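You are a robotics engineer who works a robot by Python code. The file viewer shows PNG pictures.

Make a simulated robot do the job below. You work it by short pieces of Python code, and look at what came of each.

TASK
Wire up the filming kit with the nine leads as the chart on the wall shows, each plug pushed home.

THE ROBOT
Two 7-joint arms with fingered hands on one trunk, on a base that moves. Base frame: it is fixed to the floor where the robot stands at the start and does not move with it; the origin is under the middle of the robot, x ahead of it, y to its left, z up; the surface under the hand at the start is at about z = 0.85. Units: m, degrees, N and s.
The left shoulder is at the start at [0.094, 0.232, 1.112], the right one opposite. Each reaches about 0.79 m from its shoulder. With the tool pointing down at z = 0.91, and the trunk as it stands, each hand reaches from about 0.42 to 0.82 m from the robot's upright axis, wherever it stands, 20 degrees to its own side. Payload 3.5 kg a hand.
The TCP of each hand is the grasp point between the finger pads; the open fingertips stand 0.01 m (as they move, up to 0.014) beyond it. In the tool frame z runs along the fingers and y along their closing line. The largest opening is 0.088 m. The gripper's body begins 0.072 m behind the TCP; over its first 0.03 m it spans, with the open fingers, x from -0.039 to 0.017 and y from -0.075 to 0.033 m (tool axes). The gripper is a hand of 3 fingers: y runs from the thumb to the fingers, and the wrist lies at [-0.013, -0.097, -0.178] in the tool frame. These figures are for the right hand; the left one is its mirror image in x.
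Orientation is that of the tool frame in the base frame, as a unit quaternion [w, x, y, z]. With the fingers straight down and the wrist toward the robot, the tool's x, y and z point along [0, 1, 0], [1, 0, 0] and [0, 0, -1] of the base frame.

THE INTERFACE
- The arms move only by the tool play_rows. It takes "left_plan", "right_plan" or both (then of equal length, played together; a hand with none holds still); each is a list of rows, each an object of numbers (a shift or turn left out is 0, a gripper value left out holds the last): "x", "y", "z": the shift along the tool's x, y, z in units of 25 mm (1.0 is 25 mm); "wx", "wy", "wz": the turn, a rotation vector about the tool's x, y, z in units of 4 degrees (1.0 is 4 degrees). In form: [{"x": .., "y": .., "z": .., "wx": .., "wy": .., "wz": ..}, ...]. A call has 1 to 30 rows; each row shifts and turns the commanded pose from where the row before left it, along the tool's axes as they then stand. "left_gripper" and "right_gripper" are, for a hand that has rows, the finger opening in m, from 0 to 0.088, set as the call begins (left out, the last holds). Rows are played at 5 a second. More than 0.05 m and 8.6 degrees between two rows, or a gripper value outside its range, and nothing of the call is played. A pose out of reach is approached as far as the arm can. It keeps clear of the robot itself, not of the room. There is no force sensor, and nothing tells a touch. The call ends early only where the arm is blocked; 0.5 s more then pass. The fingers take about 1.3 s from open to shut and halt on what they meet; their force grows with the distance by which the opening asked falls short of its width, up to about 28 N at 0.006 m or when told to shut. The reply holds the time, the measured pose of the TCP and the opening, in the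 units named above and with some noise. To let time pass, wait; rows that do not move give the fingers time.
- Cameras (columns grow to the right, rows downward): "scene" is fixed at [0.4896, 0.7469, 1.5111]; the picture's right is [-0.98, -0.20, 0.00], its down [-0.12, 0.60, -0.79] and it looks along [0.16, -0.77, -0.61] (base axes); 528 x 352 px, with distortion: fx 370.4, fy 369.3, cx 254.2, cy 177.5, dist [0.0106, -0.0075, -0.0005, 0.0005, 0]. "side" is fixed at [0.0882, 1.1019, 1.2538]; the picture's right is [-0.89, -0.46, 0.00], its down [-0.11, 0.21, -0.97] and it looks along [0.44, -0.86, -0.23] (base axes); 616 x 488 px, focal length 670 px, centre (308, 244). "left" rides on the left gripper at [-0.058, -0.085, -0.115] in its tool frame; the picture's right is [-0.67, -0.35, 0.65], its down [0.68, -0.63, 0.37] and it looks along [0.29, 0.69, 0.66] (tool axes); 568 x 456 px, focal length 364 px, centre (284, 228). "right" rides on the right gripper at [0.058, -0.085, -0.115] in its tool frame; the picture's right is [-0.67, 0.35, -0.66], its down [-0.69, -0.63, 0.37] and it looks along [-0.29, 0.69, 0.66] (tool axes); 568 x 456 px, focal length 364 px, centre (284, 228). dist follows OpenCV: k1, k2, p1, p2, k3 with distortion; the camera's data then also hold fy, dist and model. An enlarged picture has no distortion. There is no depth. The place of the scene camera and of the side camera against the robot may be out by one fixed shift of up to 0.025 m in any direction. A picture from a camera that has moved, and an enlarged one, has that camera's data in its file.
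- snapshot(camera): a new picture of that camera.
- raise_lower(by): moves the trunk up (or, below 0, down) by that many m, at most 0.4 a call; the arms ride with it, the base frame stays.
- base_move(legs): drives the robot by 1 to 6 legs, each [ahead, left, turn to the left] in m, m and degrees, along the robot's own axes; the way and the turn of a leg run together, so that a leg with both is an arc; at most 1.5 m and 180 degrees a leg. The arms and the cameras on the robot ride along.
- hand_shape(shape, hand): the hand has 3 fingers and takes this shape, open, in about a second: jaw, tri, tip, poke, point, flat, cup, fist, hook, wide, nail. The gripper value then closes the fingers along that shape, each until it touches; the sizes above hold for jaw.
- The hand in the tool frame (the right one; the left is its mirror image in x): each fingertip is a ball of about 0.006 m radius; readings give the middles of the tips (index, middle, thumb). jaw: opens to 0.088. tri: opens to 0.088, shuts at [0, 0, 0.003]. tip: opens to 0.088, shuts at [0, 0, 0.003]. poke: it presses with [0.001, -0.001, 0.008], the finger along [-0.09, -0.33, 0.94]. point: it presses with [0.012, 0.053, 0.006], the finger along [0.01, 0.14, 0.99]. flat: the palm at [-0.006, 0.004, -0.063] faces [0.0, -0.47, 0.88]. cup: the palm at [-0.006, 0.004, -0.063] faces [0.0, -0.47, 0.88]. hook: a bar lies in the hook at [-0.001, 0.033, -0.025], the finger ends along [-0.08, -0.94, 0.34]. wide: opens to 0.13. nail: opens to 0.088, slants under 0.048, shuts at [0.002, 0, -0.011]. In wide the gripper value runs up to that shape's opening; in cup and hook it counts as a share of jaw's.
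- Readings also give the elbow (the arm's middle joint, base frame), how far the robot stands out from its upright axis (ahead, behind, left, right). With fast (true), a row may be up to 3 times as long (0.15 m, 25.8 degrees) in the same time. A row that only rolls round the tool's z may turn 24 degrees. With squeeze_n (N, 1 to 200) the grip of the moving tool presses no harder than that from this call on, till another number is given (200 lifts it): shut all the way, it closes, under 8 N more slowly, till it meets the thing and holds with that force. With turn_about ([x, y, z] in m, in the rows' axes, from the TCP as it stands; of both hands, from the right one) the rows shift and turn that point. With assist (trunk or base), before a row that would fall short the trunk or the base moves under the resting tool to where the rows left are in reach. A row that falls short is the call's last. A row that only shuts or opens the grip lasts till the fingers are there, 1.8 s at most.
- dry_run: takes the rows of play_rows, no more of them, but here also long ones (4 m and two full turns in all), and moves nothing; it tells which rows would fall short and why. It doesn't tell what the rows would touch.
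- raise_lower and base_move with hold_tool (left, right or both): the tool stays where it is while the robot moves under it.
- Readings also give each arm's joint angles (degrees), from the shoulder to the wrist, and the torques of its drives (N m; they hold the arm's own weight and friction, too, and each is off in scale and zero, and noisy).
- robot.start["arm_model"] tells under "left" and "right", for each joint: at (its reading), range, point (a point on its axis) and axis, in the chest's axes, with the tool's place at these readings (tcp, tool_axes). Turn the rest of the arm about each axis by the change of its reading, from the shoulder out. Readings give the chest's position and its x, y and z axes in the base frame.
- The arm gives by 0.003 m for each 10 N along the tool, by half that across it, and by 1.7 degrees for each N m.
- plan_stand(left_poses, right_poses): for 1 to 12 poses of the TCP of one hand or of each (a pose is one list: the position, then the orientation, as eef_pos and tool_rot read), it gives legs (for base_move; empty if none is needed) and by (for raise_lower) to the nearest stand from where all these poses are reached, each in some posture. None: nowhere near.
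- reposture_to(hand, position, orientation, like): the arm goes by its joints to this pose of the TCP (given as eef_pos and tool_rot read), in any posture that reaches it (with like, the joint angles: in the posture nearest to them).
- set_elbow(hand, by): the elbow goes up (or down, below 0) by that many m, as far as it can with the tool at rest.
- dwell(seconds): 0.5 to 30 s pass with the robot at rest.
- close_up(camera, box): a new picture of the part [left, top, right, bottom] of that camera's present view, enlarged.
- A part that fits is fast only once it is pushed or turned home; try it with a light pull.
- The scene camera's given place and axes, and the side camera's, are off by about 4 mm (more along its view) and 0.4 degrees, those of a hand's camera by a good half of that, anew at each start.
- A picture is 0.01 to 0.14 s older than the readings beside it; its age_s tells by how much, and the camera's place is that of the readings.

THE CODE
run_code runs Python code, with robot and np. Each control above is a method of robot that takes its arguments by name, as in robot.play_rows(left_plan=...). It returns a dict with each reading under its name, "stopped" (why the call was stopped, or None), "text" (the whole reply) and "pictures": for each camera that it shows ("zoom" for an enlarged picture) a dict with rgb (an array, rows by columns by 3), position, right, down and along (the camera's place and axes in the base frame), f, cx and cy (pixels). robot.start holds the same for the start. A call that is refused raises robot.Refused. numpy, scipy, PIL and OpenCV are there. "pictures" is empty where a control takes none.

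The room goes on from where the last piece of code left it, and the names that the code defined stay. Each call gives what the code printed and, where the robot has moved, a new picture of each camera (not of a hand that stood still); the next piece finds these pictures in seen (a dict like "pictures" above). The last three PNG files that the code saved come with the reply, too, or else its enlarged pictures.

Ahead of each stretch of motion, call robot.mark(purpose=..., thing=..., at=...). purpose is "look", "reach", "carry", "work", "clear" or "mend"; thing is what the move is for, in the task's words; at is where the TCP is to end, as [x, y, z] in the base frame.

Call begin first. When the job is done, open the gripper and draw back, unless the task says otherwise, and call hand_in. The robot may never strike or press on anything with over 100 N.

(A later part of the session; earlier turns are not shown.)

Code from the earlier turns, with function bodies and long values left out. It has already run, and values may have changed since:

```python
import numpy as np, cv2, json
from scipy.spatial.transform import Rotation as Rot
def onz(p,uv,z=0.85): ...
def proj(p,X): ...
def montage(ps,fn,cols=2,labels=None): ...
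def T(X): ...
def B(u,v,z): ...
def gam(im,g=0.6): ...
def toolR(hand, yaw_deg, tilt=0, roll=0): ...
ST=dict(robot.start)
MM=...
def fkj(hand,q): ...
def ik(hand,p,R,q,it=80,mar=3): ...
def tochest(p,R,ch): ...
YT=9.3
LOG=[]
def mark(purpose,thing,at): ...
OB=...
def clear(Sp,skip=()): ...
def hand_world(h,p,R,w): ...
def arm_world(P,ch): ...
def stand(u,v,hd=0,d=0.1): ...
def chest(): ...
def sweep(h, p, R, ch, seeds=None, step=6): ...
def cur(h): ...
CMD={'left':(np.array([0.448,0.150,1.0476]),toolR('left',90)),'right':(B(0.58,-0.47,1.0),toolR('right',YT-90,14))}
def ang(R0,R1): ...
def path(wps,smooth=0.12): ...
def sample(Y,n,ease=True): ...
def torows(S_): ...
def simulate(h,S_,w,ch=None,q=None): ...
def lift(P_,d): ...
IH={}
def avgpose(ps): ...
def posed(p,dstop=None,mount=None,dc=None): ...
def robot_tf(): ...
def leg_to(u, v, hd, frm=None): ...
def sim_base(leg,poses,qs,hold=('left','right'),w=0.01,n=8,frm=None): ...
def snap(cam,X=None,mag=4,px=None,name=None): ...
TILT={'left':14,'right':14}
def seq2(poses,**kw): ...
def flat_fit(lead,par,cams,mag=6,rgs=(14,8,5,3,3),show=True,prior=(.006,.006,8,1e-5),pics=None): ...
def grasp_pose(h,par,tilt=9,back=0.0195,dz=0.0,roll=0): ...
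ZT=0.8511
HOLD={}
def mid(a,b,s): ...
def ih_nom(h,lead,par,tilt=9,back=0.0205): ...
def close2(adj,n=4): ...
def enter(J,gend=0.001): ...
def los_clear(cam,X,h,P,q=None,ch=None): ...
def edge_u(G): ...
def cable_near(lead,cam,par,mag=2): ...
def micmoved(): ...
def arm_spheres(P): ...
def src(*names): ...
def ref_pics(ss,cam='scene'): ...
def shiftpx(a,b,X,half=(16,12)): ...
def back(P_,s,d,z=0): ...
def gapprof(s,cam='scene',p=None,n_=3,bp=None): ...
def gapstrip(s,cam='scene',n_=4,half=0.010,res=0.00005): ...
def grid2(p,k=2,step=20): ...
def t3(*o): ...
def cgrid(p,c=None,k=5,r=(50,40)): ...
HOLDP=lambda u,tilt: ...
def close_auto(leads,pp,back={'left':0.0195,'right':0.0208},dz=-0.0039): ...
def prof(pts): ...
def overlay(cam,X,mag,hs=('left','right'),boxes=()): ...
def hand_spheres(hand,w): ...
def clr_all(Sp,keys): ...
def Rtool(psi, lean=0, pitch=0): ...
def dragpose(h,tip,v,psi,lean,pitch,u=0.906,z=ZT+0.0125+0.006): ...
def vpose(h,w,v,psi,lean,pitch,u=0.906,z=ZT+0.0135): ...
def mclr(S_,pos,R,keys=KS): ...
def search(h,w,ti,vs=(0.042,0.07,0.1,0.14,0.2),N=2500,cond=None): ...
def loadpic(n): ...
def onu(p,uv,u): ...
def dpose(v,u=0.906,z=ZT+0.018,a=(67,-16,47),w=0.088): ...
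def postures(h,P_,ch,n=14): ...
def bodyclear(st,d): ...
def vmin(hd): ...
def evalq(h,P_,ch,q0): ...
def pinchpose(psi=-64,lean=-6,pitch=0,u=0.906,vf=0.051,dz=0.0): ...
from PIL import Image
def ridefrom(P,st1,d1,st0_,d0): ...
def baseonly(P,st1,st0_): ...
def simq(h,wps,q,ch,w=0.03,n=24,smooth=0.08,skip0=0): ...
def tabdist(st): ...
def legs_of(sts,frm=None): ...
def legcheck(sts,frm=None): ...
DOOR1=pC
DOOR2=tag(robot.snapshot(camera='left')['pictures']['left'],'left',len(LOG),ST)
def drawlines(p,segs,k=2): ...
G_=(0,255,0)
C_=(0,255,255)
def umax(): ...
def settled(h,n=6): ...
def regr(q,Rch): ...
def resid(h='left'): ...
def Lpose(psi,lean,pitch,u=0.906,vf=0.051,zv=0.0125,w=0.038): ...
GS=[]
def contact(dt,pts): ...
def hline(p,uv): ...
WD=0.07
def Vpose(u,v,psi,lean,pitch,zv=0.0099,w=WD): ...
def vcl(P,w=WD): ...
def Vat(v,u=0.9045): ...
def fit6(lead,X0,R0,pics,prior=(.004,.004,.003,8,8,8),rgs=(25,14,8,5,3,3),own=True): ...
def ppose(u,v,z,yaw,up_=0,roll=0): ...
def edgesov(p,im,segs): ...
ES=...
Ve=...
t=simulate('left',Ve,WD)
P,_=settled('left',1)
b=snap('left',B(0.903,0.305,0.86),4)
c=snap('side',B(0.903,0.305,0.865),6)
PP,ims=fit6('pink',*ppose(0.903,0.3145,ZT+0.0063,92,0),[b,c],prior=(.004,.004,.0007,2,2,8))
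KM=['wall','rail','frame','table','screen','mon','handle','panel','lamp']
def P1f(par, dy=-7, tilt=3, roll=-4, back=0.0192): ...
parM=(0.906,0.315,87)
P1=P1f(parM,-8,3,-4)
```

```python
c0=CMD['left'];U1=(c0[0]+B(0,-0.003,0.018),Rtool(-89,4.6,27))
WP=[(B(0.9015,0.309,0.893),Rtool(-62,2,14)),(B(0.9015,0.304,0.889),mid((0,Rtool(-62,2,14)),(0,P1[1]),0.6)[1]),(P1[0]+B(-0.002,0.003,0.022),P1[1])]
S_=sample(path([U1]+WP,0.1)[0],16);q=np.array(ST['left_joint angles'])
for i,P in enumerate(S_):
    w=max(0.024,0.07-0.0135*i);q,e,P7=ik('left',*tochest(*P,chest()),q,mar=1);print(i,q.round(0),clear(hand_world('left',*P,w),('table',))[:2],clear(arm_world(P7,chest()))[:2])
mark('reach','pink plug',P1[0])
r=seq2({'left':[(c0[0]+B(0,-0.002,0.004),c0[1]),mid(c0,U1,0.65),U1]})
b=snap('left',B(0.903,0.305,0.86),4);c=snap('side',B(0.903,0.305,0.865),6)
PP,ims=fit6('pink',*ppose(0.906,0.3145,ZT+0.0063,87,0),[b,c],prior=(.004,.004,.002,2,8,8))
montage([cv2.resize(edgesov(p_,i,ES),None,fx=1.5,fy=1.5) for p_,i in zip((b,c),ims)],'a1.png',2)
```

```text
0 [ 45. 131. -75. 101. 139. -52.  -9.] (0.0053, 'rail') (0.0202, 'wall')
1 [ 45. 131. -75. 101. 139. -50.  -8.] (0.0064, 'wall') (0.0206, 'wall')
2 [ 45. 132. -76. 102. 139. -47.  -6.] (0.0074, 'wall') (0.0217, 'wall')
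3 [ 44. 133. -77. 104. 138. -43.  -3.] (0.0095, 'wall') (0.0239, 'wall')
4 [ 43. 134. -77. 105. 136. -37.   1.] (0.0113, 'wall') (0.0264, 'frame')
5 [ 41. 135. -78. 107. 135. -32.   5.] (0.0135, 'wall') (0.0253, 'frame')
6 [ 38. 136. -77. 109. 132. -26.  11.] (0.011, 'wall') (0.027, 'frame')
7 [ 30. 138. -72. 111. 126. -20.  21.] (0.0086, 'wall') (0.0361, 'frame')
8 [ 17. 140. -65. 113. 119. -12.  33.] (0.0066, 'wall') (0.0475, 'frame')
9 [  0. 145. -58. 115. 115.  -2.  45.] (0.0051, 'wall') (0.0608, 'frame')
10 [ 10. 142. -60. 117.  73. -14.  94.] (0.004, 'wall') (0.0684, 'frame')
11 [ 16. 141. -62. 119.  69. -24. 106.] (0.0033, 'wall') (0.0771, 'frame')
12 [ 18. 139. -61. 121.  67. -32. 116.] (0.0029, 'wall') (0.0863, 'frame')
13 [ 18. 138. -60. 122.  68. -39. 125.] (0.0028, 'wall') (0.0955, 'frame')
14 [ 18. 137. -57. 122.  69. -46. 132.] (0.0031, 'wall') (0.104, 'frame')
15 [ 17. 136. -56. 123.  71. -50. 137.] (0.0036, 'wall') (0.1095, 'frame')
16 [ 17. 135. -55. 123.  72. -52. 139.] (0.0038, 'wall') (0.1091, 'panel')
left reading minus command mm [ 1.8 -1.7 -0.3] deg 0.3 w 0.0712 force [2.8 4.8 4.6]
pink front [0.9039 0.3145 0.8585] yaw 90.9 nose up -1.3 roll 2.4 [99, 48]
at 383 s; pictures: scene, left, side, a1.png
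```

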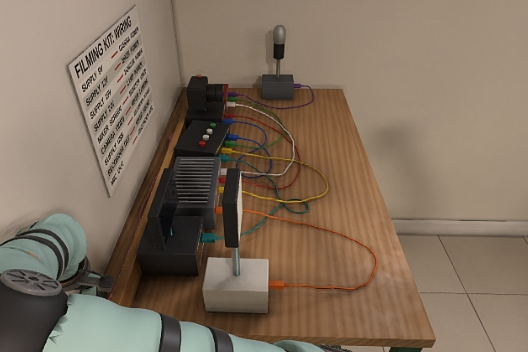

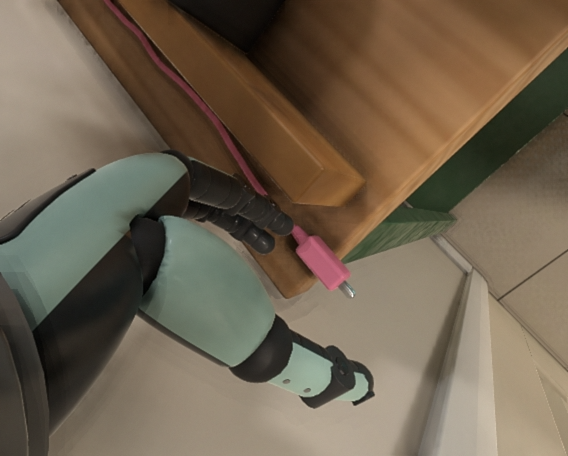

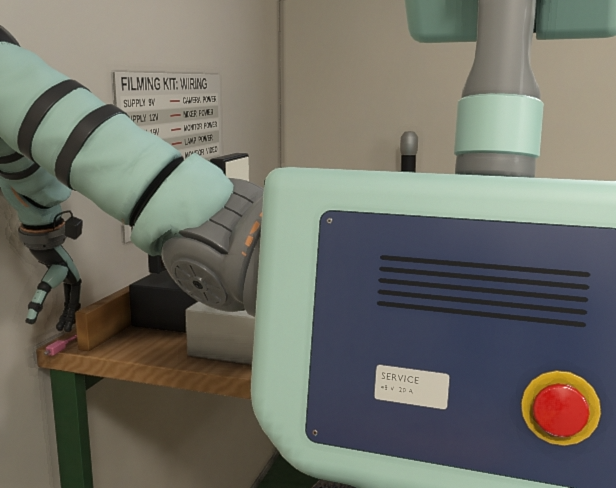

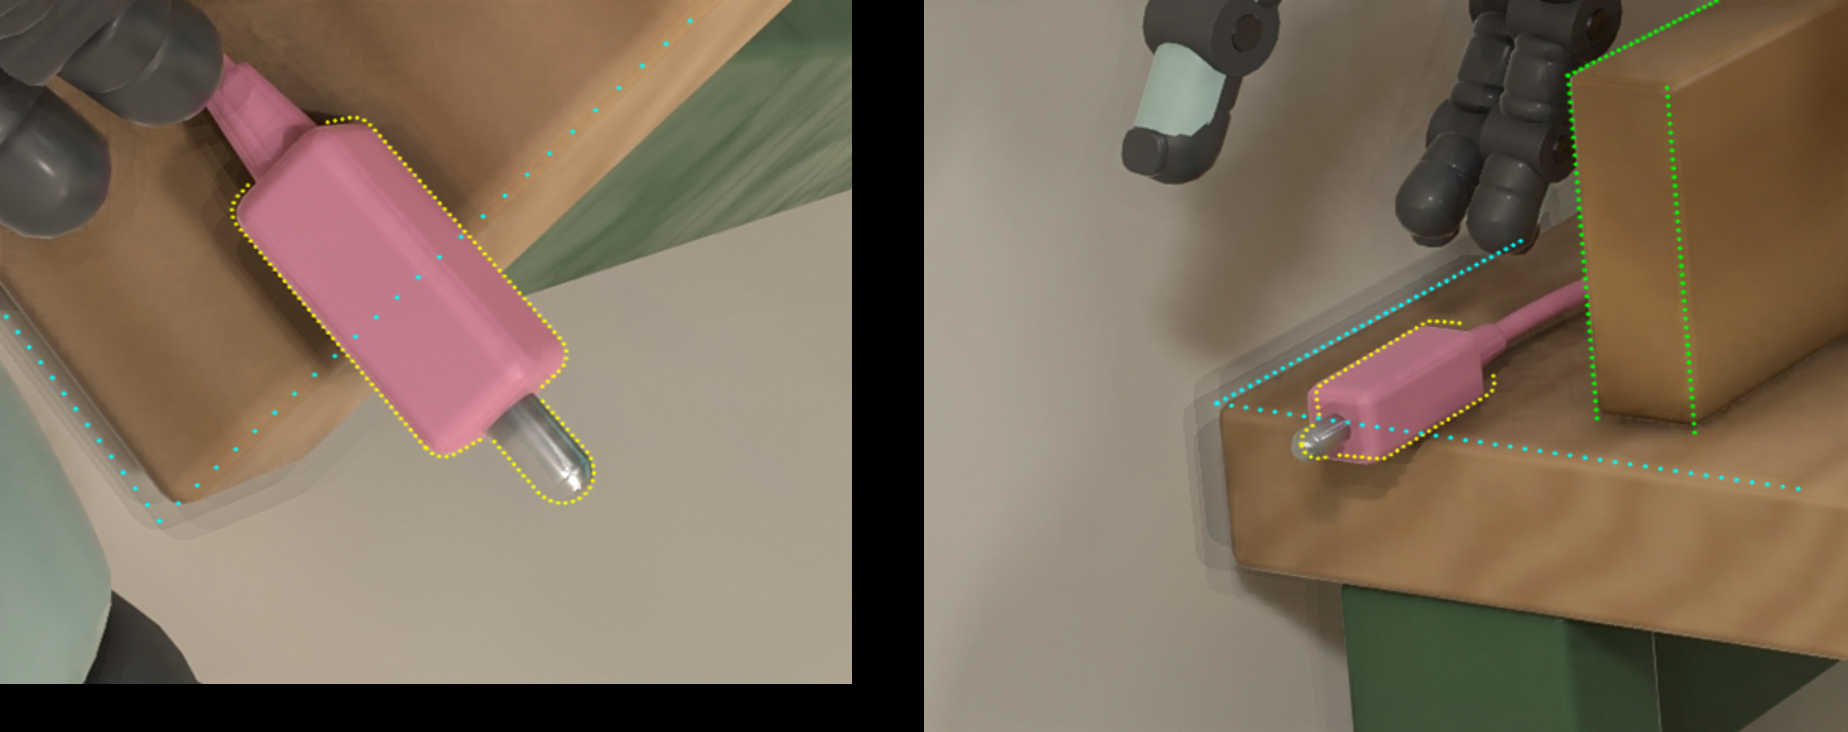

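```python
parM=(0.905,0.315,91);P1=P1f(parM,-10,3,-4);A1=(P1[0]+B(-0.003,0.003,0.020),P1[1]);ch=chest()
q0=np.array(ST['left_joint angles']);q1=ik('left',*tochest(*A1,ch),[44,129,-75,123,71,-64,136])[0];print(q1.round(0),clr_all(hand_world('left',*P1,0.024),['wall','rail','table']))
def jori(s): return ch[1]@fkj('left',q0+s*(q1-q0))[1]
c0=CMD['left'];ss=np.linspace(0,1,15)[1:];ease_=lambda s:s*s*(3-2*s)*0.7+0.3*s
TP=[]
for s in ease_(ss):
    bump=np.sin(np.pi*s);TP.append((c0[0]+s*(A1[0]-c0[0])+B(-0.012*bump,0.016*bump,0.006*bump),jori(s)))
TP[-1]=A1;q=q0.copy();prev=c0
for i,P in enumerate(TP):
    w=max(0.024,0.07-0.0135*(i+1));q,e,P7=ik('left',*tochest(*P,ch),q,mar=1);Sp=hand_world('left',*P,w)
    pl=np.array([B(0.905,v_,ZT+0.00625) for v_ in np.linspace(0.285,0.32,8)]);dp=(np.linalg.norm(Sp[:,None,:3]-pl,axis=2)-Sp[:,3:4]).min()-0.008
    print(i,q.round(0),clear(Sp,('table',))[:2],clear(arm_world(P7,ch))[:2],'plug',round(dp,4),'step',round(ang(prev[1],P[1]),1));prev=P
```

```text
[ 44. 129. -74. 123.  75. -67. 136.] {'wall': (0.0016, 6), 'rail': (0.001, 33), 'table': (-0.0009, 24)}
0 [ 43. 131. -73. 101. 138. -52.  -5.] (0.0063, 'rail') (0.0226, 'wall') plug 0.0128 step 2.6
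1 [ 41. 131. -71. 102. 136. -53.   2.] (0.0077, 'rail') (0.0264, 'wall') plug 0.0154 step 4.5
2 [ 38. 131. -68. 103. 134. -54.  10.] (0.0092, 'rail') (0.0318, 'wall') plug 0.0182 step 5.8
3 [ 34. 131. -65. 104. 130. -54.  20.] (0.0113, 'rail') (0.0391, 'wall') plug 0.0192 step 6.8
4 [ 30. 132. -62. 106. 127. -54.  32.] (0.0145, 'rail') (0.0479, 'wall') plug 0.0186 step 7.6
5 [ 26. 133. -59. 108. 122. -54.  44.] (0.0182, 'rail') (0.0578, 'wall') plug 0.0175 step 8.2
6 [ 22. 134. -56. 110. 117. -52.  58.] (0.0157, 'wall') (0.0685, 'wall') plug 0.0162 step 8.5
7 [ 18. 136. -53. 112. 110. -51.  72.] (0.0132, 'wall') (0.0791, 'wall') plug 0.0148 step 8.6
8 [ 14. 137. -51. 114. 103. -49.  86.] (0.0108, 'wall') (0.089, 'wall') plug 0.0134 step 8.4
9 [ 11. 138. -50. 117.  96. -48. 101.] (0.0088, 'wall') (0.0978, 'wall') plug 0.0126 step 8.0
10 [ 10. 138. -49. 118.  88. -48. 115.] (0.0072, 'wall') (0.1016, 'screen') plug 0.0123 step 7.3
11 [  9. 138. -49. 120.  81. -49. 127.] (0.006, 'wall') (0.103, 'screen') plug 0.0123 step 6.2
12 [  9. 137. -49. 121.  76. -50. 136.] (0.0051, 'wall') (0.1048, 'screen') plug 0.0127 step 4.9
13 [ 10. 136. -50. 122.  73. -51. 142.] (0.0046, 'wall') (0.105, 'panel') plug 0.0129 step 3.1
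at 383 s; pictures: none, as the robot has not moved
```

```python
ss=np.linspace(0,1,17)[1:];TP=[]
for s in ease_(ss):
    bump=np.sin(np.pi*s);TP.append((c0[0]+s*(A1[0]-c0[0])+B(-0.012*bump,0.016*bump,0.006*bump),jori(s)))
TP[-1]=A1
print(robot.dry_run(left_plan=torows([c0]+TP))['text'].split('\n')[0])
mark('reach','pink plug',A1[0])
r=seq2({'left':TP+[A1]},left_gripper=0.024)
P,_=settled('left',1);print('pic',(T(P[0]-A1[0])*1000).round(1),ST['left_fingertips'],ST['left_joint angles'],T(ST['left_elbow']),ST['stands out'])
b=snap('left',B(0.905,0.303,0.86),4);c=snap('side',B(0.903,0.305,0.875),6)
PP,ims=fit6('pink',*ppose(0.905,0.315,ZT+0.0063,91,0),[b,c],prior=(.004,.004,.001,2,3,8))
montage([cv2.resize(edgesov(p_,i,ES),None,fx=1.5,fy=1.5) for p_,i in zip((b,c),ims)],'a1.png',2)
```

```text
every row is in reach
left reading minus command mm [-0.1 -1.1 -0.5] deg 0.32 w 0.025 force [1.6 7.9 5.2]
pic [-1.  -2.2  1.3] [[-0.0057, 0.018, 0.0025], [0.0083, 0.0171, 0.0039], [0.0007, -0.0188, 0.0031]] [13.9, 135.1, -52.5, 122.4, 73.1, -53.4, 141.5] [0.7555 0.4832 1.2829] [0.609, 0.256, 0.665, 0.585]
pink front [0.905  0.316  0.8581] yaw 89.9 nose up -1.1 roll -2.4 [0, 84]
at 386 s; pictures: scene, left, side, a1.png
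```

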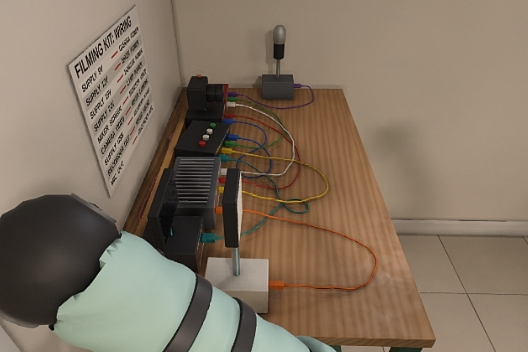

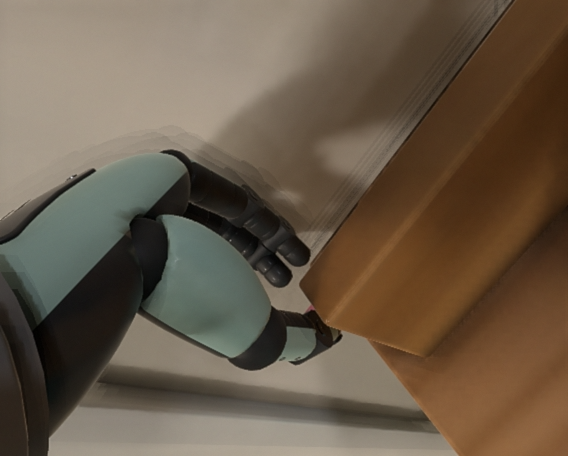

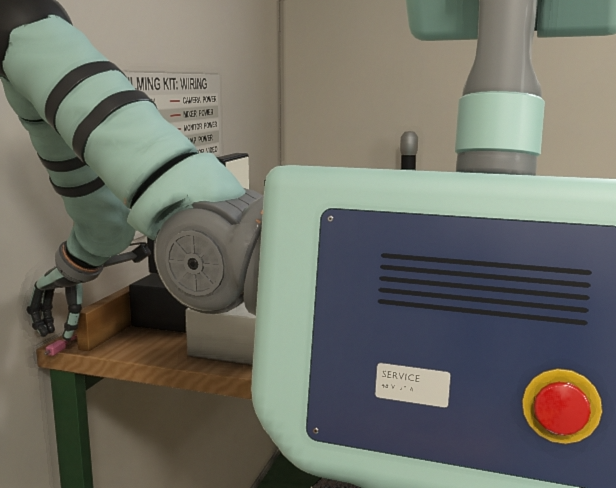

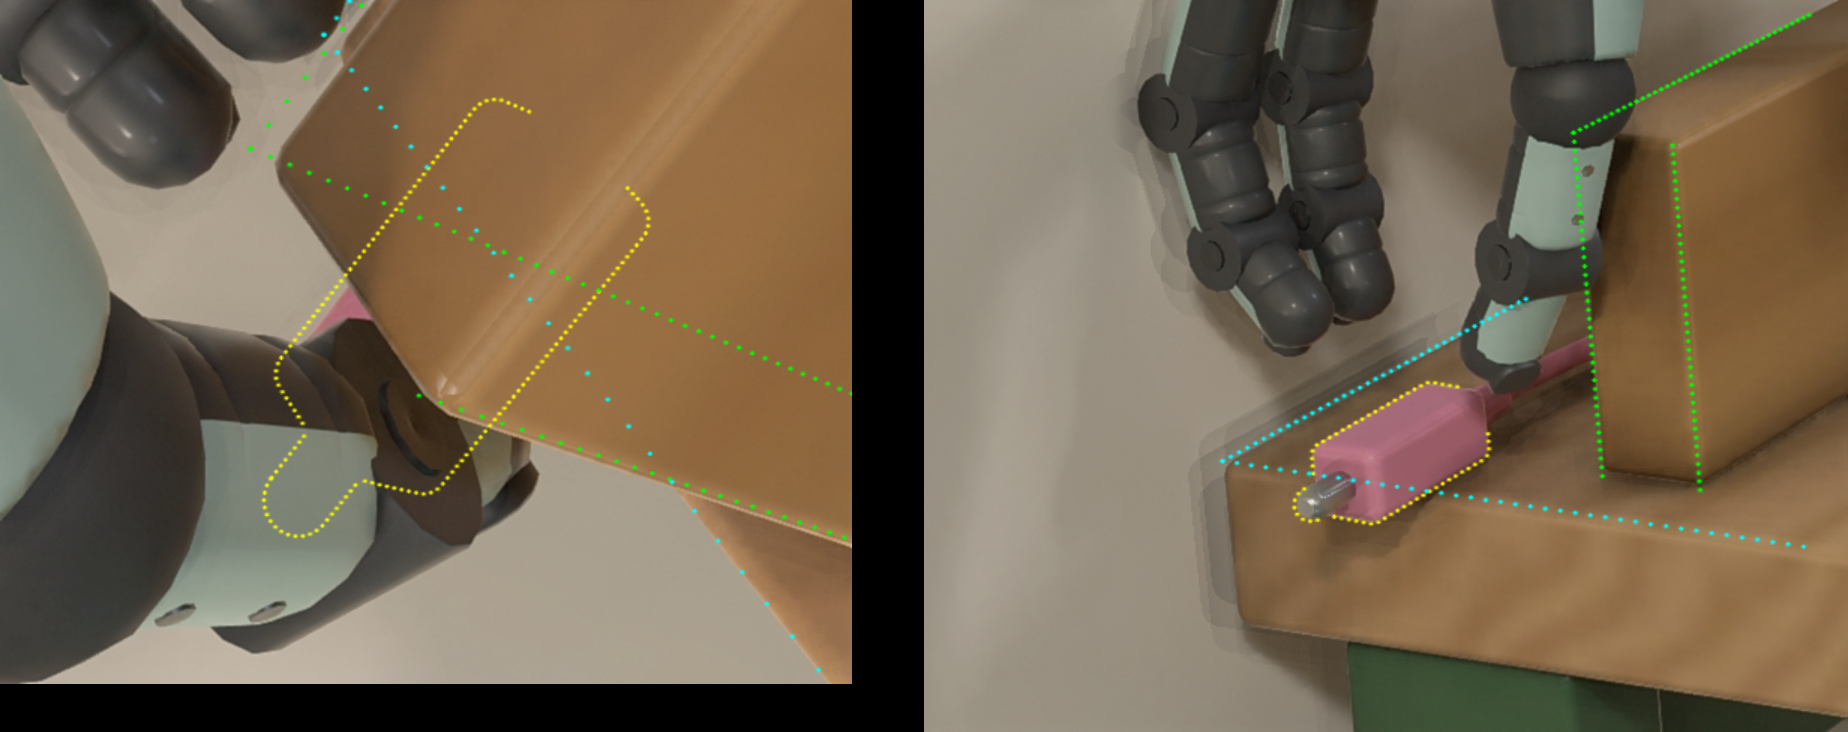

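```python
Pm=avgpose([P,cur('left'),CMD['left']]);q=posed(c);k=3;im=cv2.resize(gam(c['rgb']),None,fx=k,fy=k,interpolation=cv2.INTER_CUBIC)
for tp in((-0.005,0.0182,0.003),(0.009,0.0182,0.003),(0,-0.0188,0.003)):
    X=Pm[0]+Pm[1]@np.array(tp);uv=(proj(q,X)+0.5)*k-0.5;d=(X-q['position'])@q['along'];cv2.circle(im,tuple(int(round(a*16)) for a in uv),int(0.006*q['f']/d*k*16),(255,255,0),1,cv2.LINE_AA,4)
print('px per mm',q['f']/d*k/1000)
Image.fromarray(im[300:1150,500:1500]).save('a1.png')
```

```text
px per mm 12.319506328908606
at 386 s; pictures: a1.png
```

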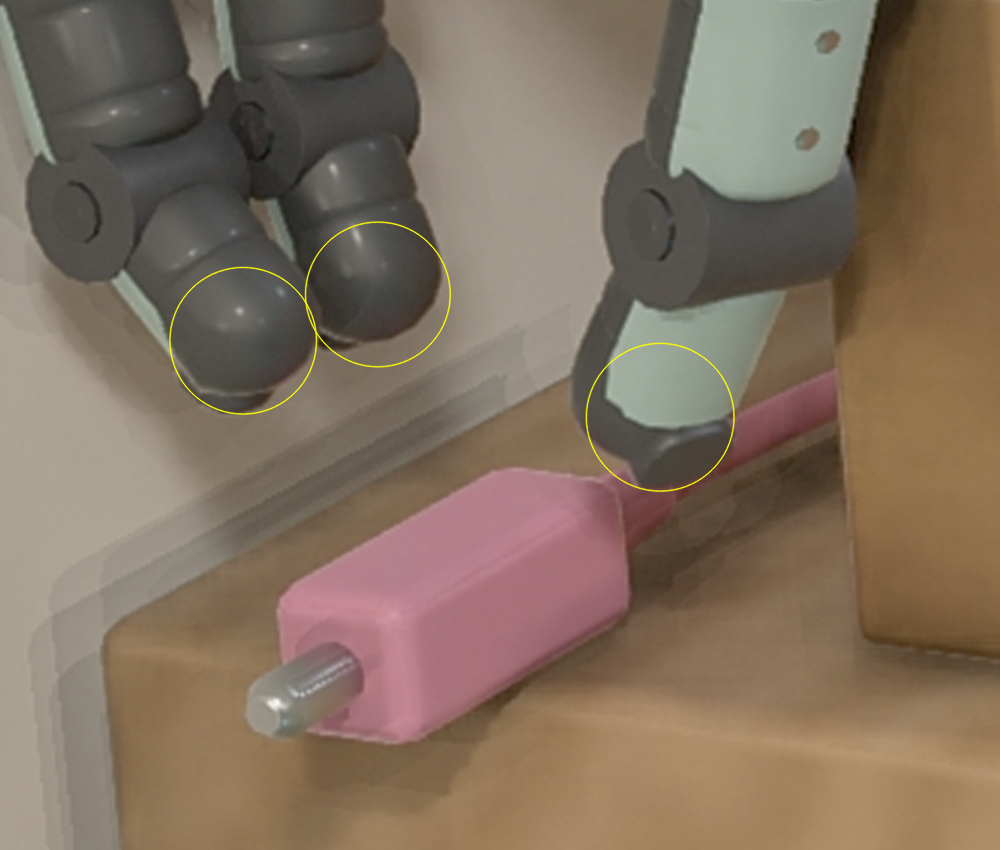

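```python
parM=(0.9045,0.3155,90.5);P1=P1f(parM,-9,3,-3.5);P1=(P1[0]+B(-0.0007,0.0003,0.0004),P1[1]);print(T(P1[0]),clr_all(hand_world('left',*P1,0.024),['wall','rail','table']))
CMD['left']=(A1[0]+B(-0.0004,-0.0012,0.0002),A1[1]);c0=CMD['left']
mark('reach','pink plug',P1[0])
r=seq2({'left':[mid(c0,P1,s) for s in(0.25,0.62,0.9,1,1)]});print(ST['left_fingertips'])
c=snap('side',B(0.903,0.305,0.868),6)
Image.fromarray(cv2.resize(gam(c['rgb']),None,fx=3,fy=3,interpolation=cv2.INTER_CUBIC)[250:1100,500:1500]).save('a1.png')
```

```text
[0.9038 0.2965 0.8617] {'wall': (0.0027, 6), 'rail': (0.0016, 32), 'table': (-0.0003, 24)}
left reading minus command mm [-1.4 -1.2  2.6] deg 0.91 w 0.0251 force [6.5 8.2 3.4]
[[-0.0057, 0.018, 0.0025], [0.0098, 0.0173, 0.0026], [0.0007, -0.0188, 0.0031]]
at 388 s; pictures: scene, left, side, a1.png
```

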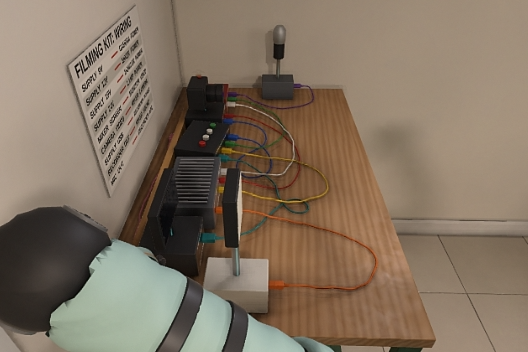

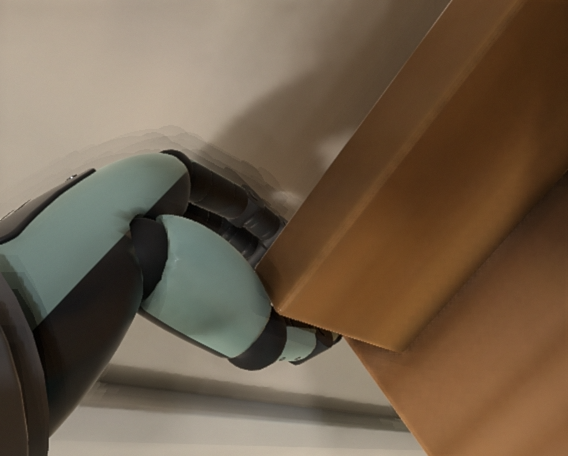

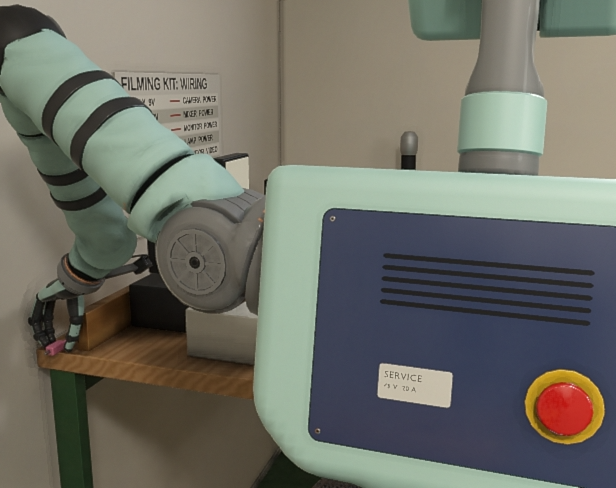

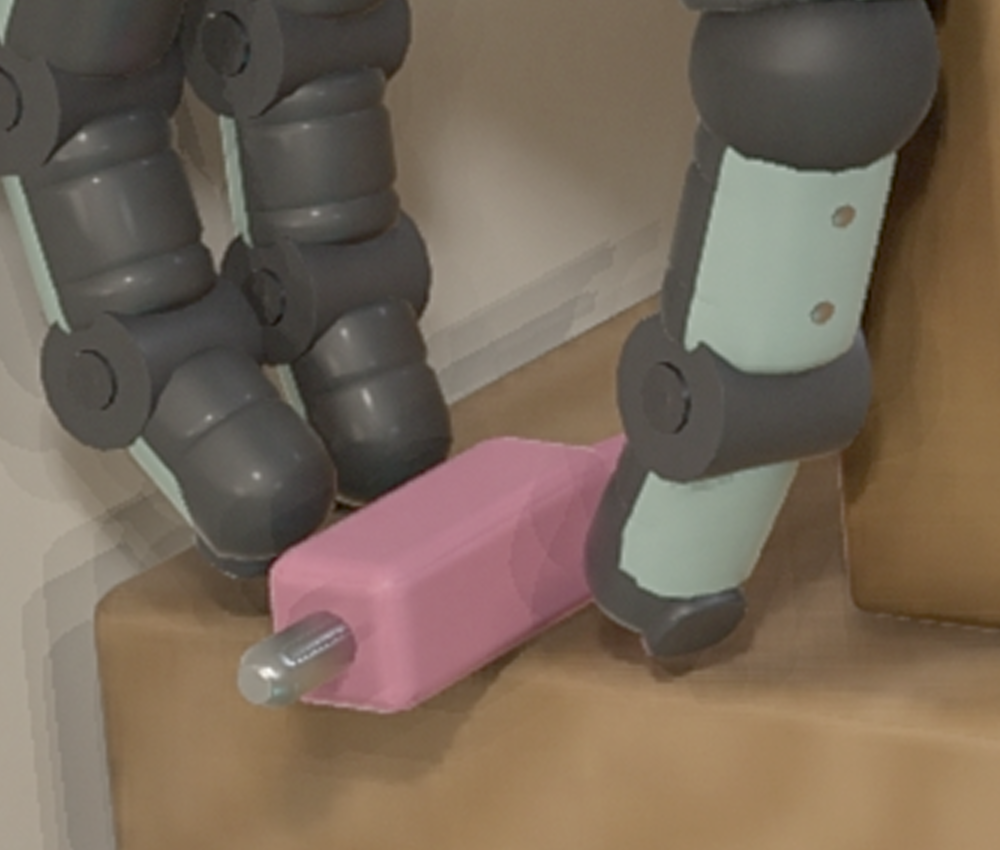

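```python
P,_=settled('left',1)
for nm,Pq in(('reading',cur('left')),('pic',P)): print(nm,(T(Pq[0]-P1[0])*1000).round(1),np.degrees(T(Rot.from_matrix(Pq[1]@P1[1].T).as_rotvec())).round(2))
l1,l0=LOG[-1],LOG[-2]
def ge(l):
    X=regr(l['left_joint angles'],np.array(l['chest axes']).T);return np.array([l['left_joint torques'][j]-np.r_[X[j],1]@GS[j] for j in range(7)])
print(ge(l0).round(2),ge(l1).round(2),l0['left_joint angles'],l1['left_joint angles'],l0['chest position'],l1['chest position'],l1['stands out'],robot_tf())
contact(ge(l1)-ge(l0),{'thumb tip':(0,-0.019,0.009),'pip':(0.011,0.046,-0.03),'thumb mc':(-0.011,-0.03,-0.05),'camera':(-0.06,-0.09,-0.10)})
im=overlay('side',B(0.9,0.30,0.90),4,hs=('left',),boxes=('rail',));Image.fromarray(im).save('a1.png')
```

```text
reading [-1.4 -1.2  2.6] [-0.09 -0.9   0.14]
pic [-2.7  0.1  2.7] [ 0.02 -0.95  0.06]
[ 0.58  0.13 -2.04 -0.7  -0.01 -0.04 -0.02] [-0.94  0.41 -2.87 -1.91 -0.28 -0.54  0.14] [13.9, 135.1, -52.5, 122.4, 73.1, -53.4, 141.5] [12.7, 131.3, -51.8, 121.4, 70.7, -56.1, 144.6] [0.1931, 0.5955, 1.0952] [0.1899, 0.5953, 1.0959] [0.609, 0.256, 0.665, 0.586] (np.float64(0.28823154955362307), np.float64(0.5955487417851852), -90.39999999999999)
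thumb tip force by the robot [ 5.6 -0.9 -3.8] chi2 [12.9]
pip force by the robot [ 5.1  0.5 -0.7] chi2 [15.1]
thumb mc force by the robot [ 6.4 -0.8 -2.2] chi2 [12.2]
camera force by the robot [ 5.1 -1.3 -3.7] chi2 [29.8]
at 388 s; pictures: a1.png
```

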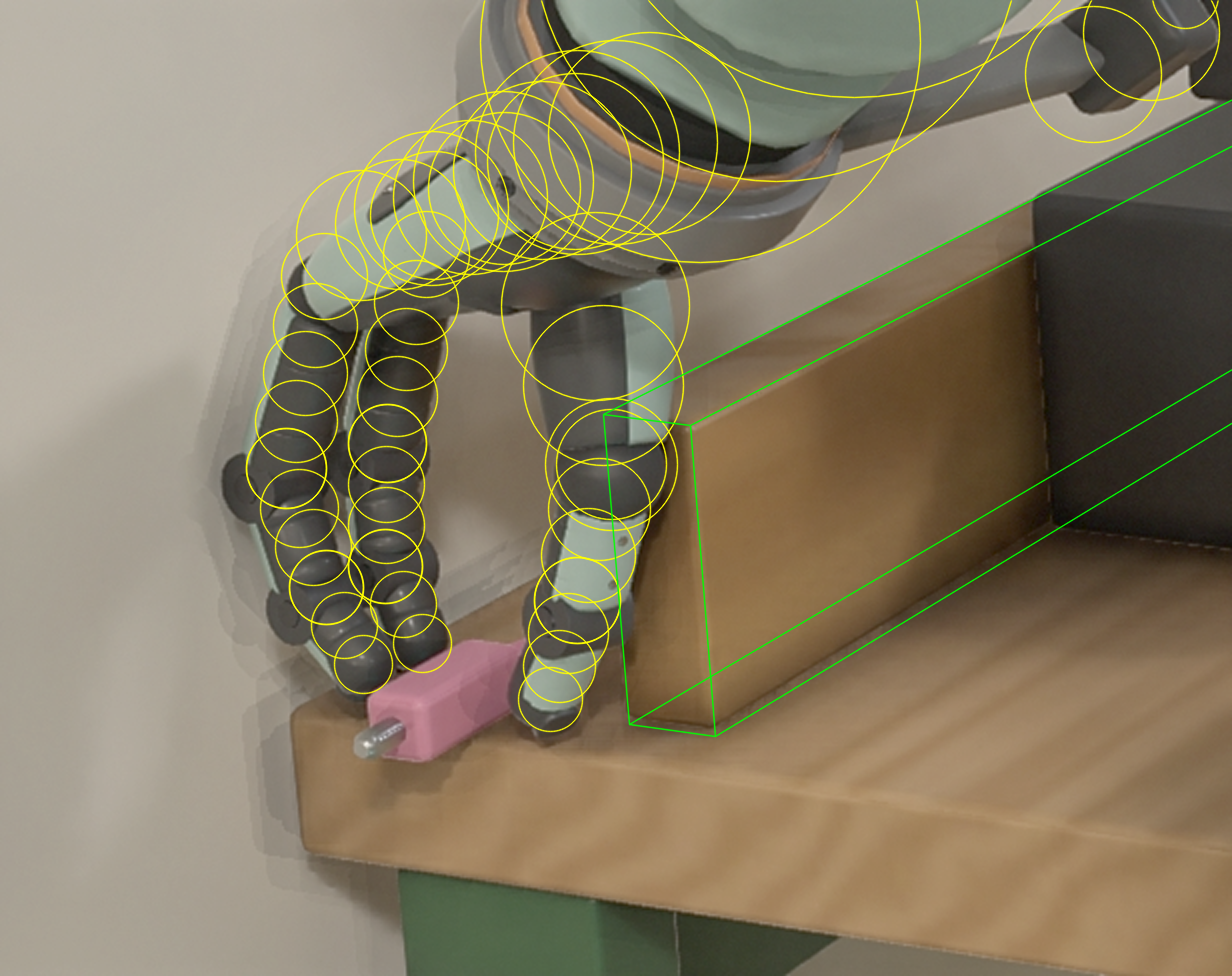

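```python
P1=(P1[0]+B(-0.0027,0.0004,0.0),P1[1])
r=seq2({'left':[P1,P1]});P,_=settled('left',1)
for nm,Pq in(('reading',cur('left')),('pic',P)): print(nm,(T(Pq[0]-P1[0])*1000).round(1),np.degrees(T(Rot.from_matrix(Pq[1]@P1[1].T).as_rotvec())).round(2))
print((ge(LOG[-1])-ge(l0)).round(2),ST['left_fingertips'])
c=snap('side',B(0.903,0.305,0.868),6)
Image.fromarray(cv2.resize(gam(c['rgb']),None,fx=3,fy=3,interpolation=cv2.INTER_CUBIC)[250:1100,500:1500]).save('a1.png')
```

```text
left reading minus command mm [-0.3  0.3 -0.2] deg 0.66 w 0.0263 force [3.  9.3 6.8]
reading [-0.3  0.3 -0.2] [-0.13 -0.65  0.06]
pic [ 0.2 -0.4  1.2] [ 0.04 -0.77  0.09]
[-0.58  0.51 -0.02 -0.74 -0.02 -0.45  0.07] [[-0.0057, 0.018, 0.0025], [0.0104, 0.0185, 0.0033], [0.0007, -0.0188, 0.0031]]
at 388 s; pictures: scene, side, a1.png
```

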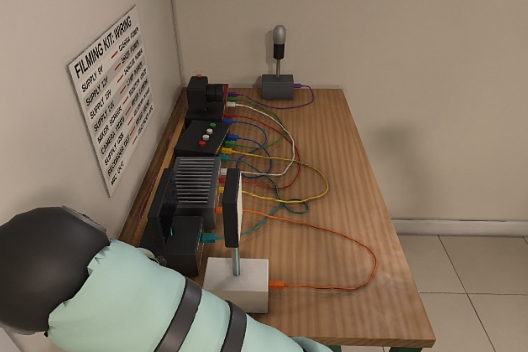

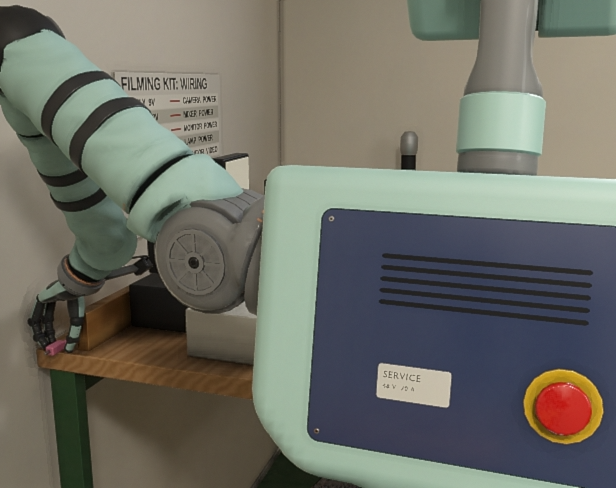

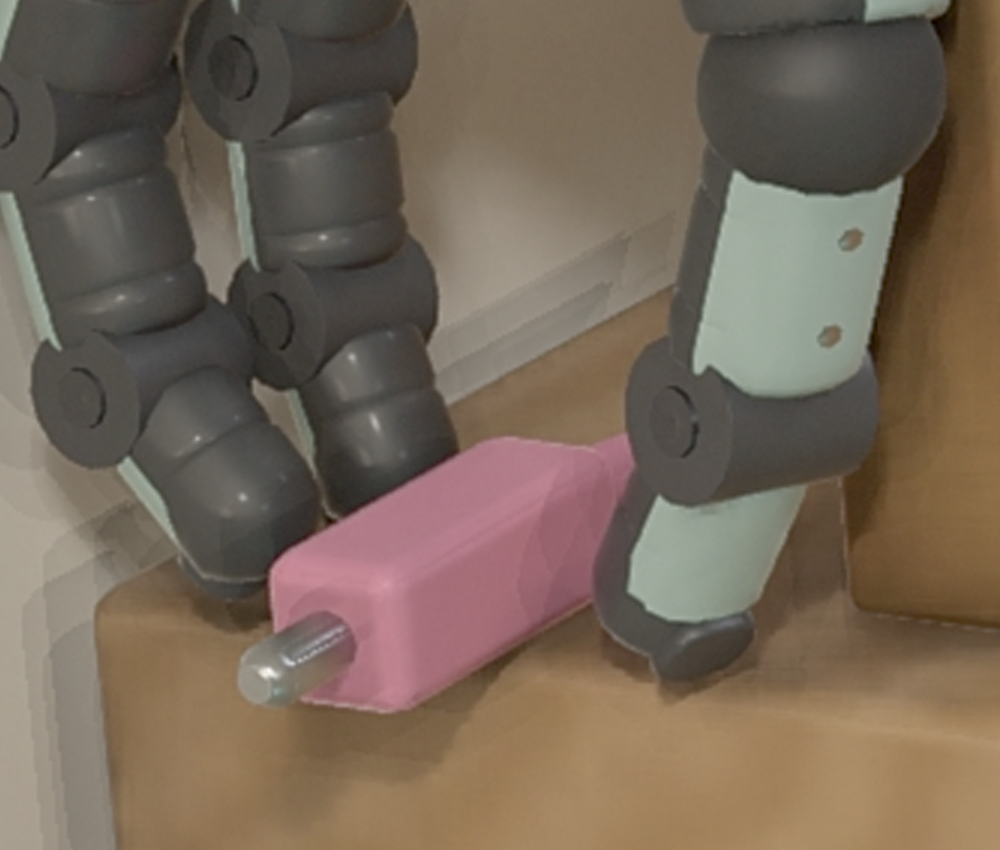

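```python
close2({'left':(B(0.0008,0,0),0)})
c=snap('side',B(0.903,0.305,0.868),6)
Image.fromarray(cv2.resize(gam(c['rgb']),None,fx=3,fy=3,interpolation=cv2.INTER_CUBIC)[250:1100,500:1500]).save('a1.png')
PP,ims=fit6('pink',*ppose(0.904,0.3155,ZT+0.0068,83,0,-3),[c],prior=(.002,.0015,.001,4,4,6),rgs=(14,8,5,3,3))
Pm=avgpose([cur('left'),CMD['left']]);print('front in tool',(Pm[1].T@(PP[0]-Pm[0])*1000).round(1),'nominal',(ih_nom('left','pink',parM,3,0.0195)[0]*1000).round(1))
Image.fromarray(cv2.resize(ims[0],None,fx=2,fy=2)[150:800,300:1000]).save('a2.png')
```

```text
left 0.0055 [[-0.0046, 0.0079, 0.0045], [0.0096, 0.0068, 0.0028], [0.0007, -0.0133, 0.0016]] [0.9024 0.2975 0.8616]
pink front [0.9028 0.3156 0.8579] yaw 87.6 nose up 0.5 roll -5.9 [63]
front in tool [18.1 -2.3  4.6] nominal [19.5  0.   3.8]
at 390 s; pictures: scene, left, side, a1.png, a2.png
```

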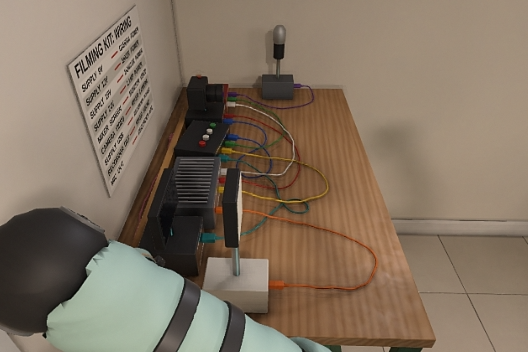

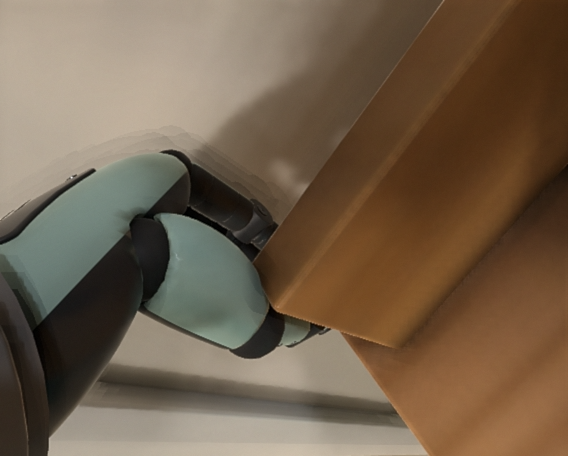

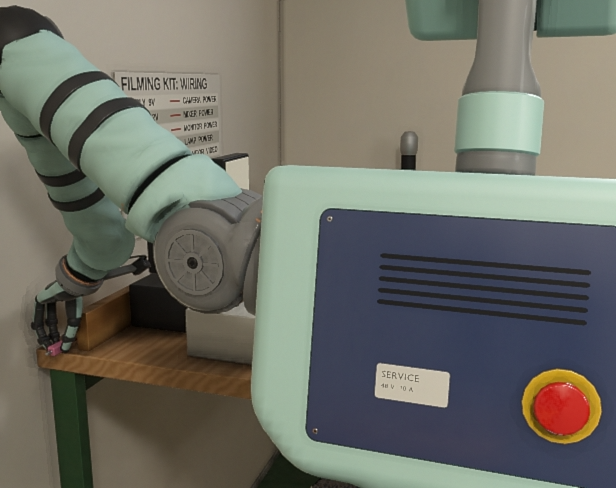

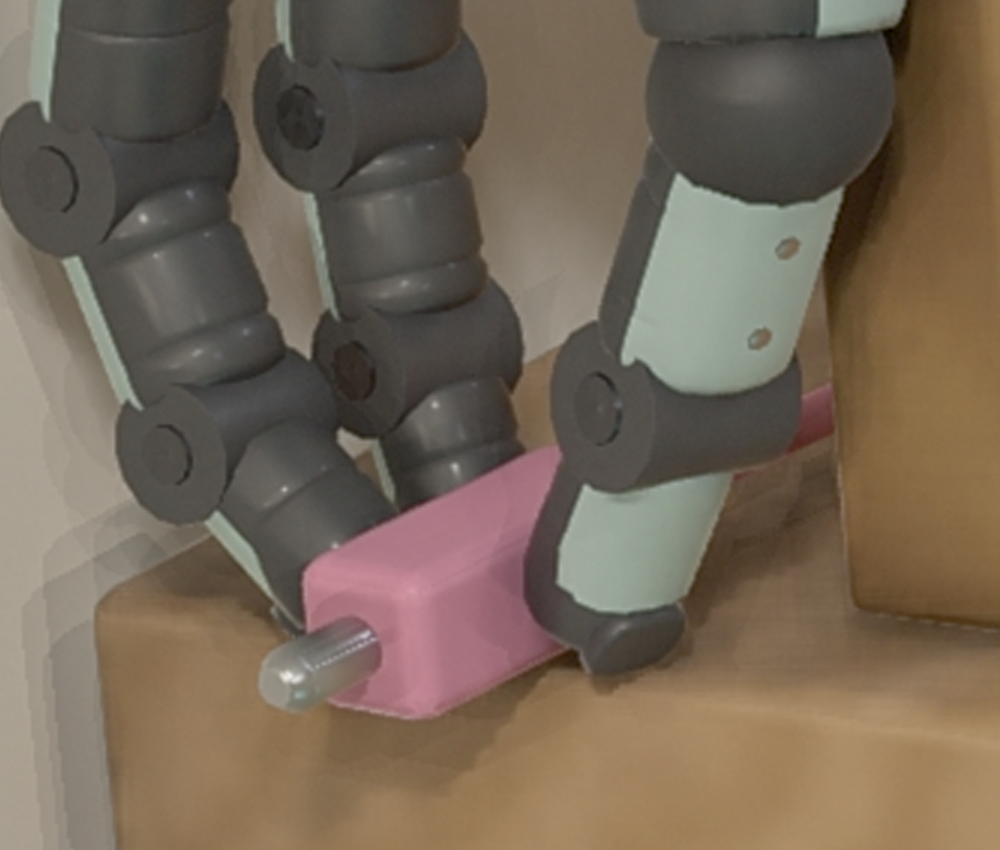

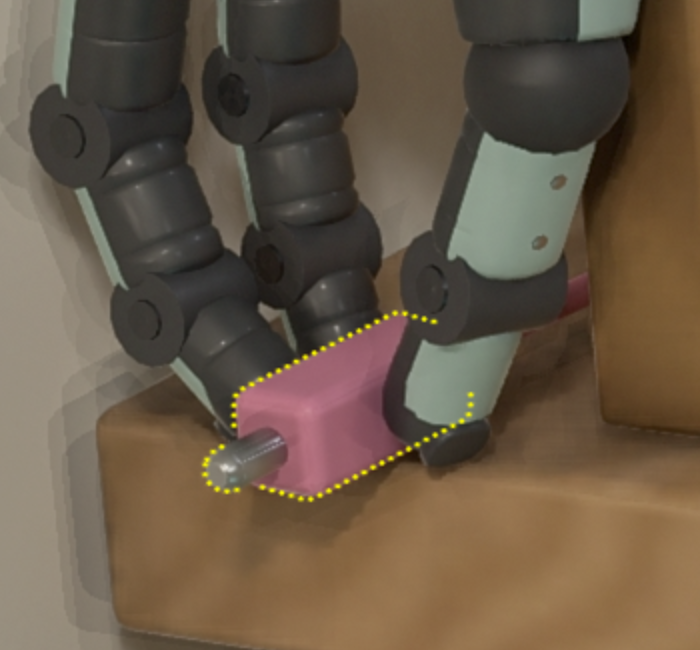

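```python
IH['left']=(np.array([0.0182,-0.0025,0.0040]),Pm[1].T@PP[1]);TILT['left']=3;HOLD['left']='pink'
print('tip',t3((posed(DOOR1),(307,191)),(posed(DOOR2),(358.5,224))),'bend',t3((posed(DOOR1),(354,124)),(posed(DOOR2),(407,166))),'plate',t3((posed(DOOR1),(374,140)),(posed(DOOR2),(423,174))))
a=snap('scene',B(0.905,-0.3,0.86),3.5)
Image.fromarray(cv2.resize(gam(a['rgb']),None,fx=2,fy=2,interpolation=cv2.INTER_CUBIC)).save('a1.png')
montage([cgrid(DOOR1,(335,155),5,(60,50)),cgrid(DOOR2,(385,190),5,(60,50))],'a2.png',2)
```

```text
tip (array([0.8973, 0.6464, 1.0169]), array([0.0001, 0.0001])) bend (array([0.8783, 0.5361, 1.0254]), array([0.0018, 0.0018])) plate (array([0.9272, 0.5325, 0.9727]), array([0.0007, 0.0007]))
at 390 s; pictures: a1.png, a2.png
```

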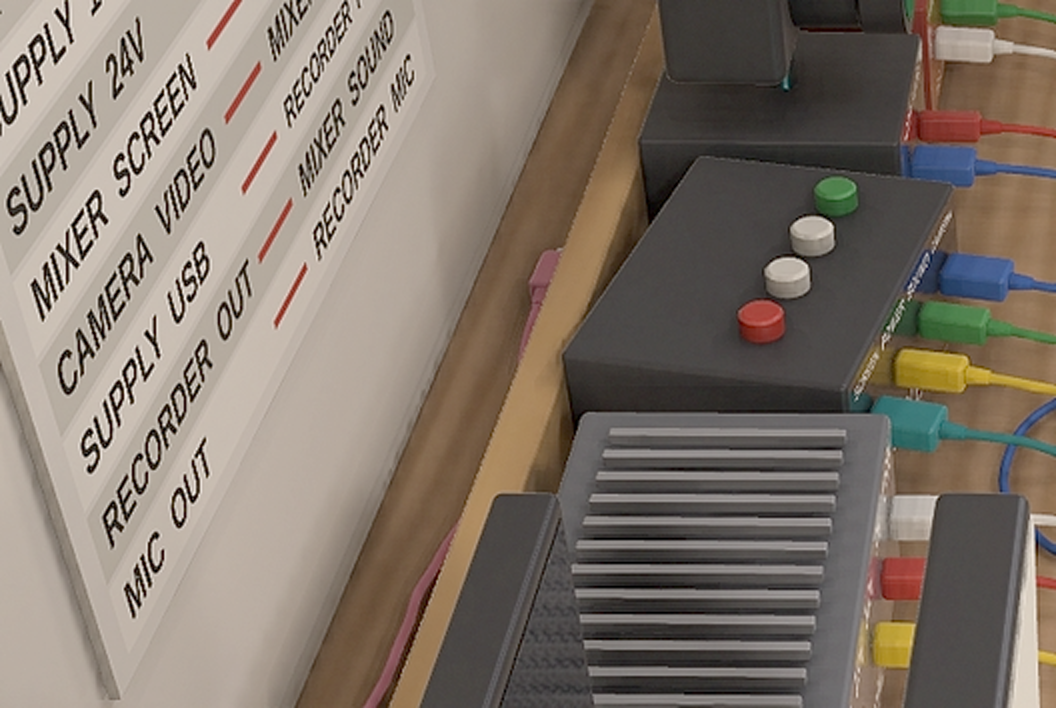

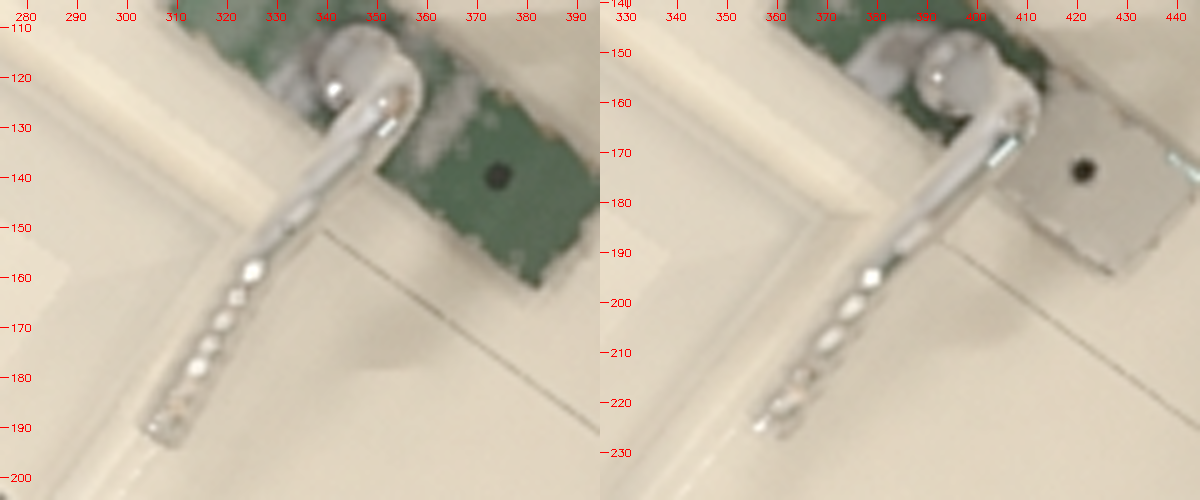

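```python
OB['handle']=(0.872,1,0.52,0.66,1.005,1.04);OB['plate']=(0.93,1,0.50,0.565,0.93,1.10)
pf,_=flat_fit('pink',[0.908,-0.385,-90],['scene'],prior=(.005,.02,5,1e-5),rgs=(25,14,8,5,3,3));print(T(onz(posed(a),(275,125),ZT+0.0125)))
P2=grasp_pose('right',(0.887,0.277,-87),9,0.0205,dz=0.0005);print(T(P2[0]),clr_all(hand_world('right',*P2,0.024),KM))
c0=CMD['left']
def LH(u,v,z,yaw=85,tilt=3,roll=-15): return B(u,v,z),toolR('left',yaw+YT,tilt,roll)
H1=LH(0.858,0.44,1.03,78,-5,-15)
WL=[(c0[0]+B(-0.003,0.012,0.012),c0[1]),LH(0.885,0.36,0.92,80,0,-8),H1]
q=simq('left',[c0]+WL,ST['left_joint angles'],chest(),0.008,skip0=3)
ST2=(0.285,0.62,-8);leg=leg_to(*ST2);legcheck([ST2])
RRe=(B(0.70,0.16,1.225),Rtool(8,0,-12));RR0=baseonly(RRe,ST2,robot_tf());print(T(RR0[0]))
qr=simq('right',[CMD['right'],RR0],ST['right_joint angles'],chest(),0.024)
o=sim_base(leg,{'left':H1,'right':RR0},{'left':q,'right':qr},hold=('left',),w=0.02,n=14)
ch2=stand(*ST2,0.0)
H2=LH(0.84,0.73,1.29,90,-15,-30)
q2=simq('left',[H1,LH(0.845,0.56,1.17,85,-10,-22),H2],o['left'][0],ch2,0.008)
qr2=simq('right',[RRe,(B(0.78,0.30,1.15),mid(RRe,P2,0.6)[1]),(P2[0]+B(-0.01,0.02,0.09),P2[1]),lift(P2,0.03),P2],o['right'][0],ch2,0.024)
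```

```text
pink [  0.9106  -0.3758 -84.9422] [11]
[ 0.9115 -0.3821  0.8636]
[0.8859 0.2979 0.8611] {'wall': (0.0192, 6), 'rail': (0.007, 24), 'frame': (0.0781, 35), 'table': (0.0002, 24), 'screen': (0.0739, 49), 'mon': (0.1141, 47), 'handle': (0.1592, 51), 'panel': (0.0889, 49), 'lamp': (0.0996, 48)}
  left: hand (0.0128, 'wall', 6, 0) arm (0.0809, 'handle', 5, 19) joint margin (1, 2, 5) ikerr 0.0987 end [  98.  146.  -82.  143.  109. -129.  140.] sw -91
[-0.023  0.015 82.4  ] [np.float64(0.031), np.float64(0.019), np.float64(0.002), np.float64(-0.004), np.float64(-0.001), np.float64(0.001), np.float64(0.004), np.float64(0.007), np.float64(0.009), np.float64(0.016), np.float64(0.036)]
[-0.1128  0.1234  1.225 ]
  right: hand (0.6225, 'plug_lamp', 12, 0) arm (0.3629, 'table', 0, 0) joint margin (28, 5, 22) ikerr 0.0001 end [ 74. 107. -22.  96. 136. -91.  34.] sw 106
 base: left hand (0.0393, 'frame', 6) arm (0.0494, 'handle', 5) margin (1, 1) ikerr 0.0932 [ 137.   25. -111.   86.   89.  -61.  117.] sw -42 end [0.858 0.44  1.03 ]
 base: right hand (0.073, 'panel', 24) arm (0.1922, 'panel', 10) margin (28, 5) ikerr 0.0001 [ 75. 106. -22.  96. 136. -93.  35.] sw 107 end [0.7   0.16  1.225]
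  left: hand (0.0425, 'frame', 6, 0) arm (0.1675, 'handle', 12, 0) joint margin (8, 1, 22) ikerr 0.0002 end [ 162.   82. -111.  111.   98.  -68.   96.] sw -70
  right: hand (0.007, 'rail', 24, 23) arm (-0.042, 'panel', 8, 19) joint margin (28, 5, 0) ikerr 0.0002 end [ 67.  55. -49.  91.  71. -82.  58.] sw 104
at 390 s; pictures: 2172_zoom.png
```

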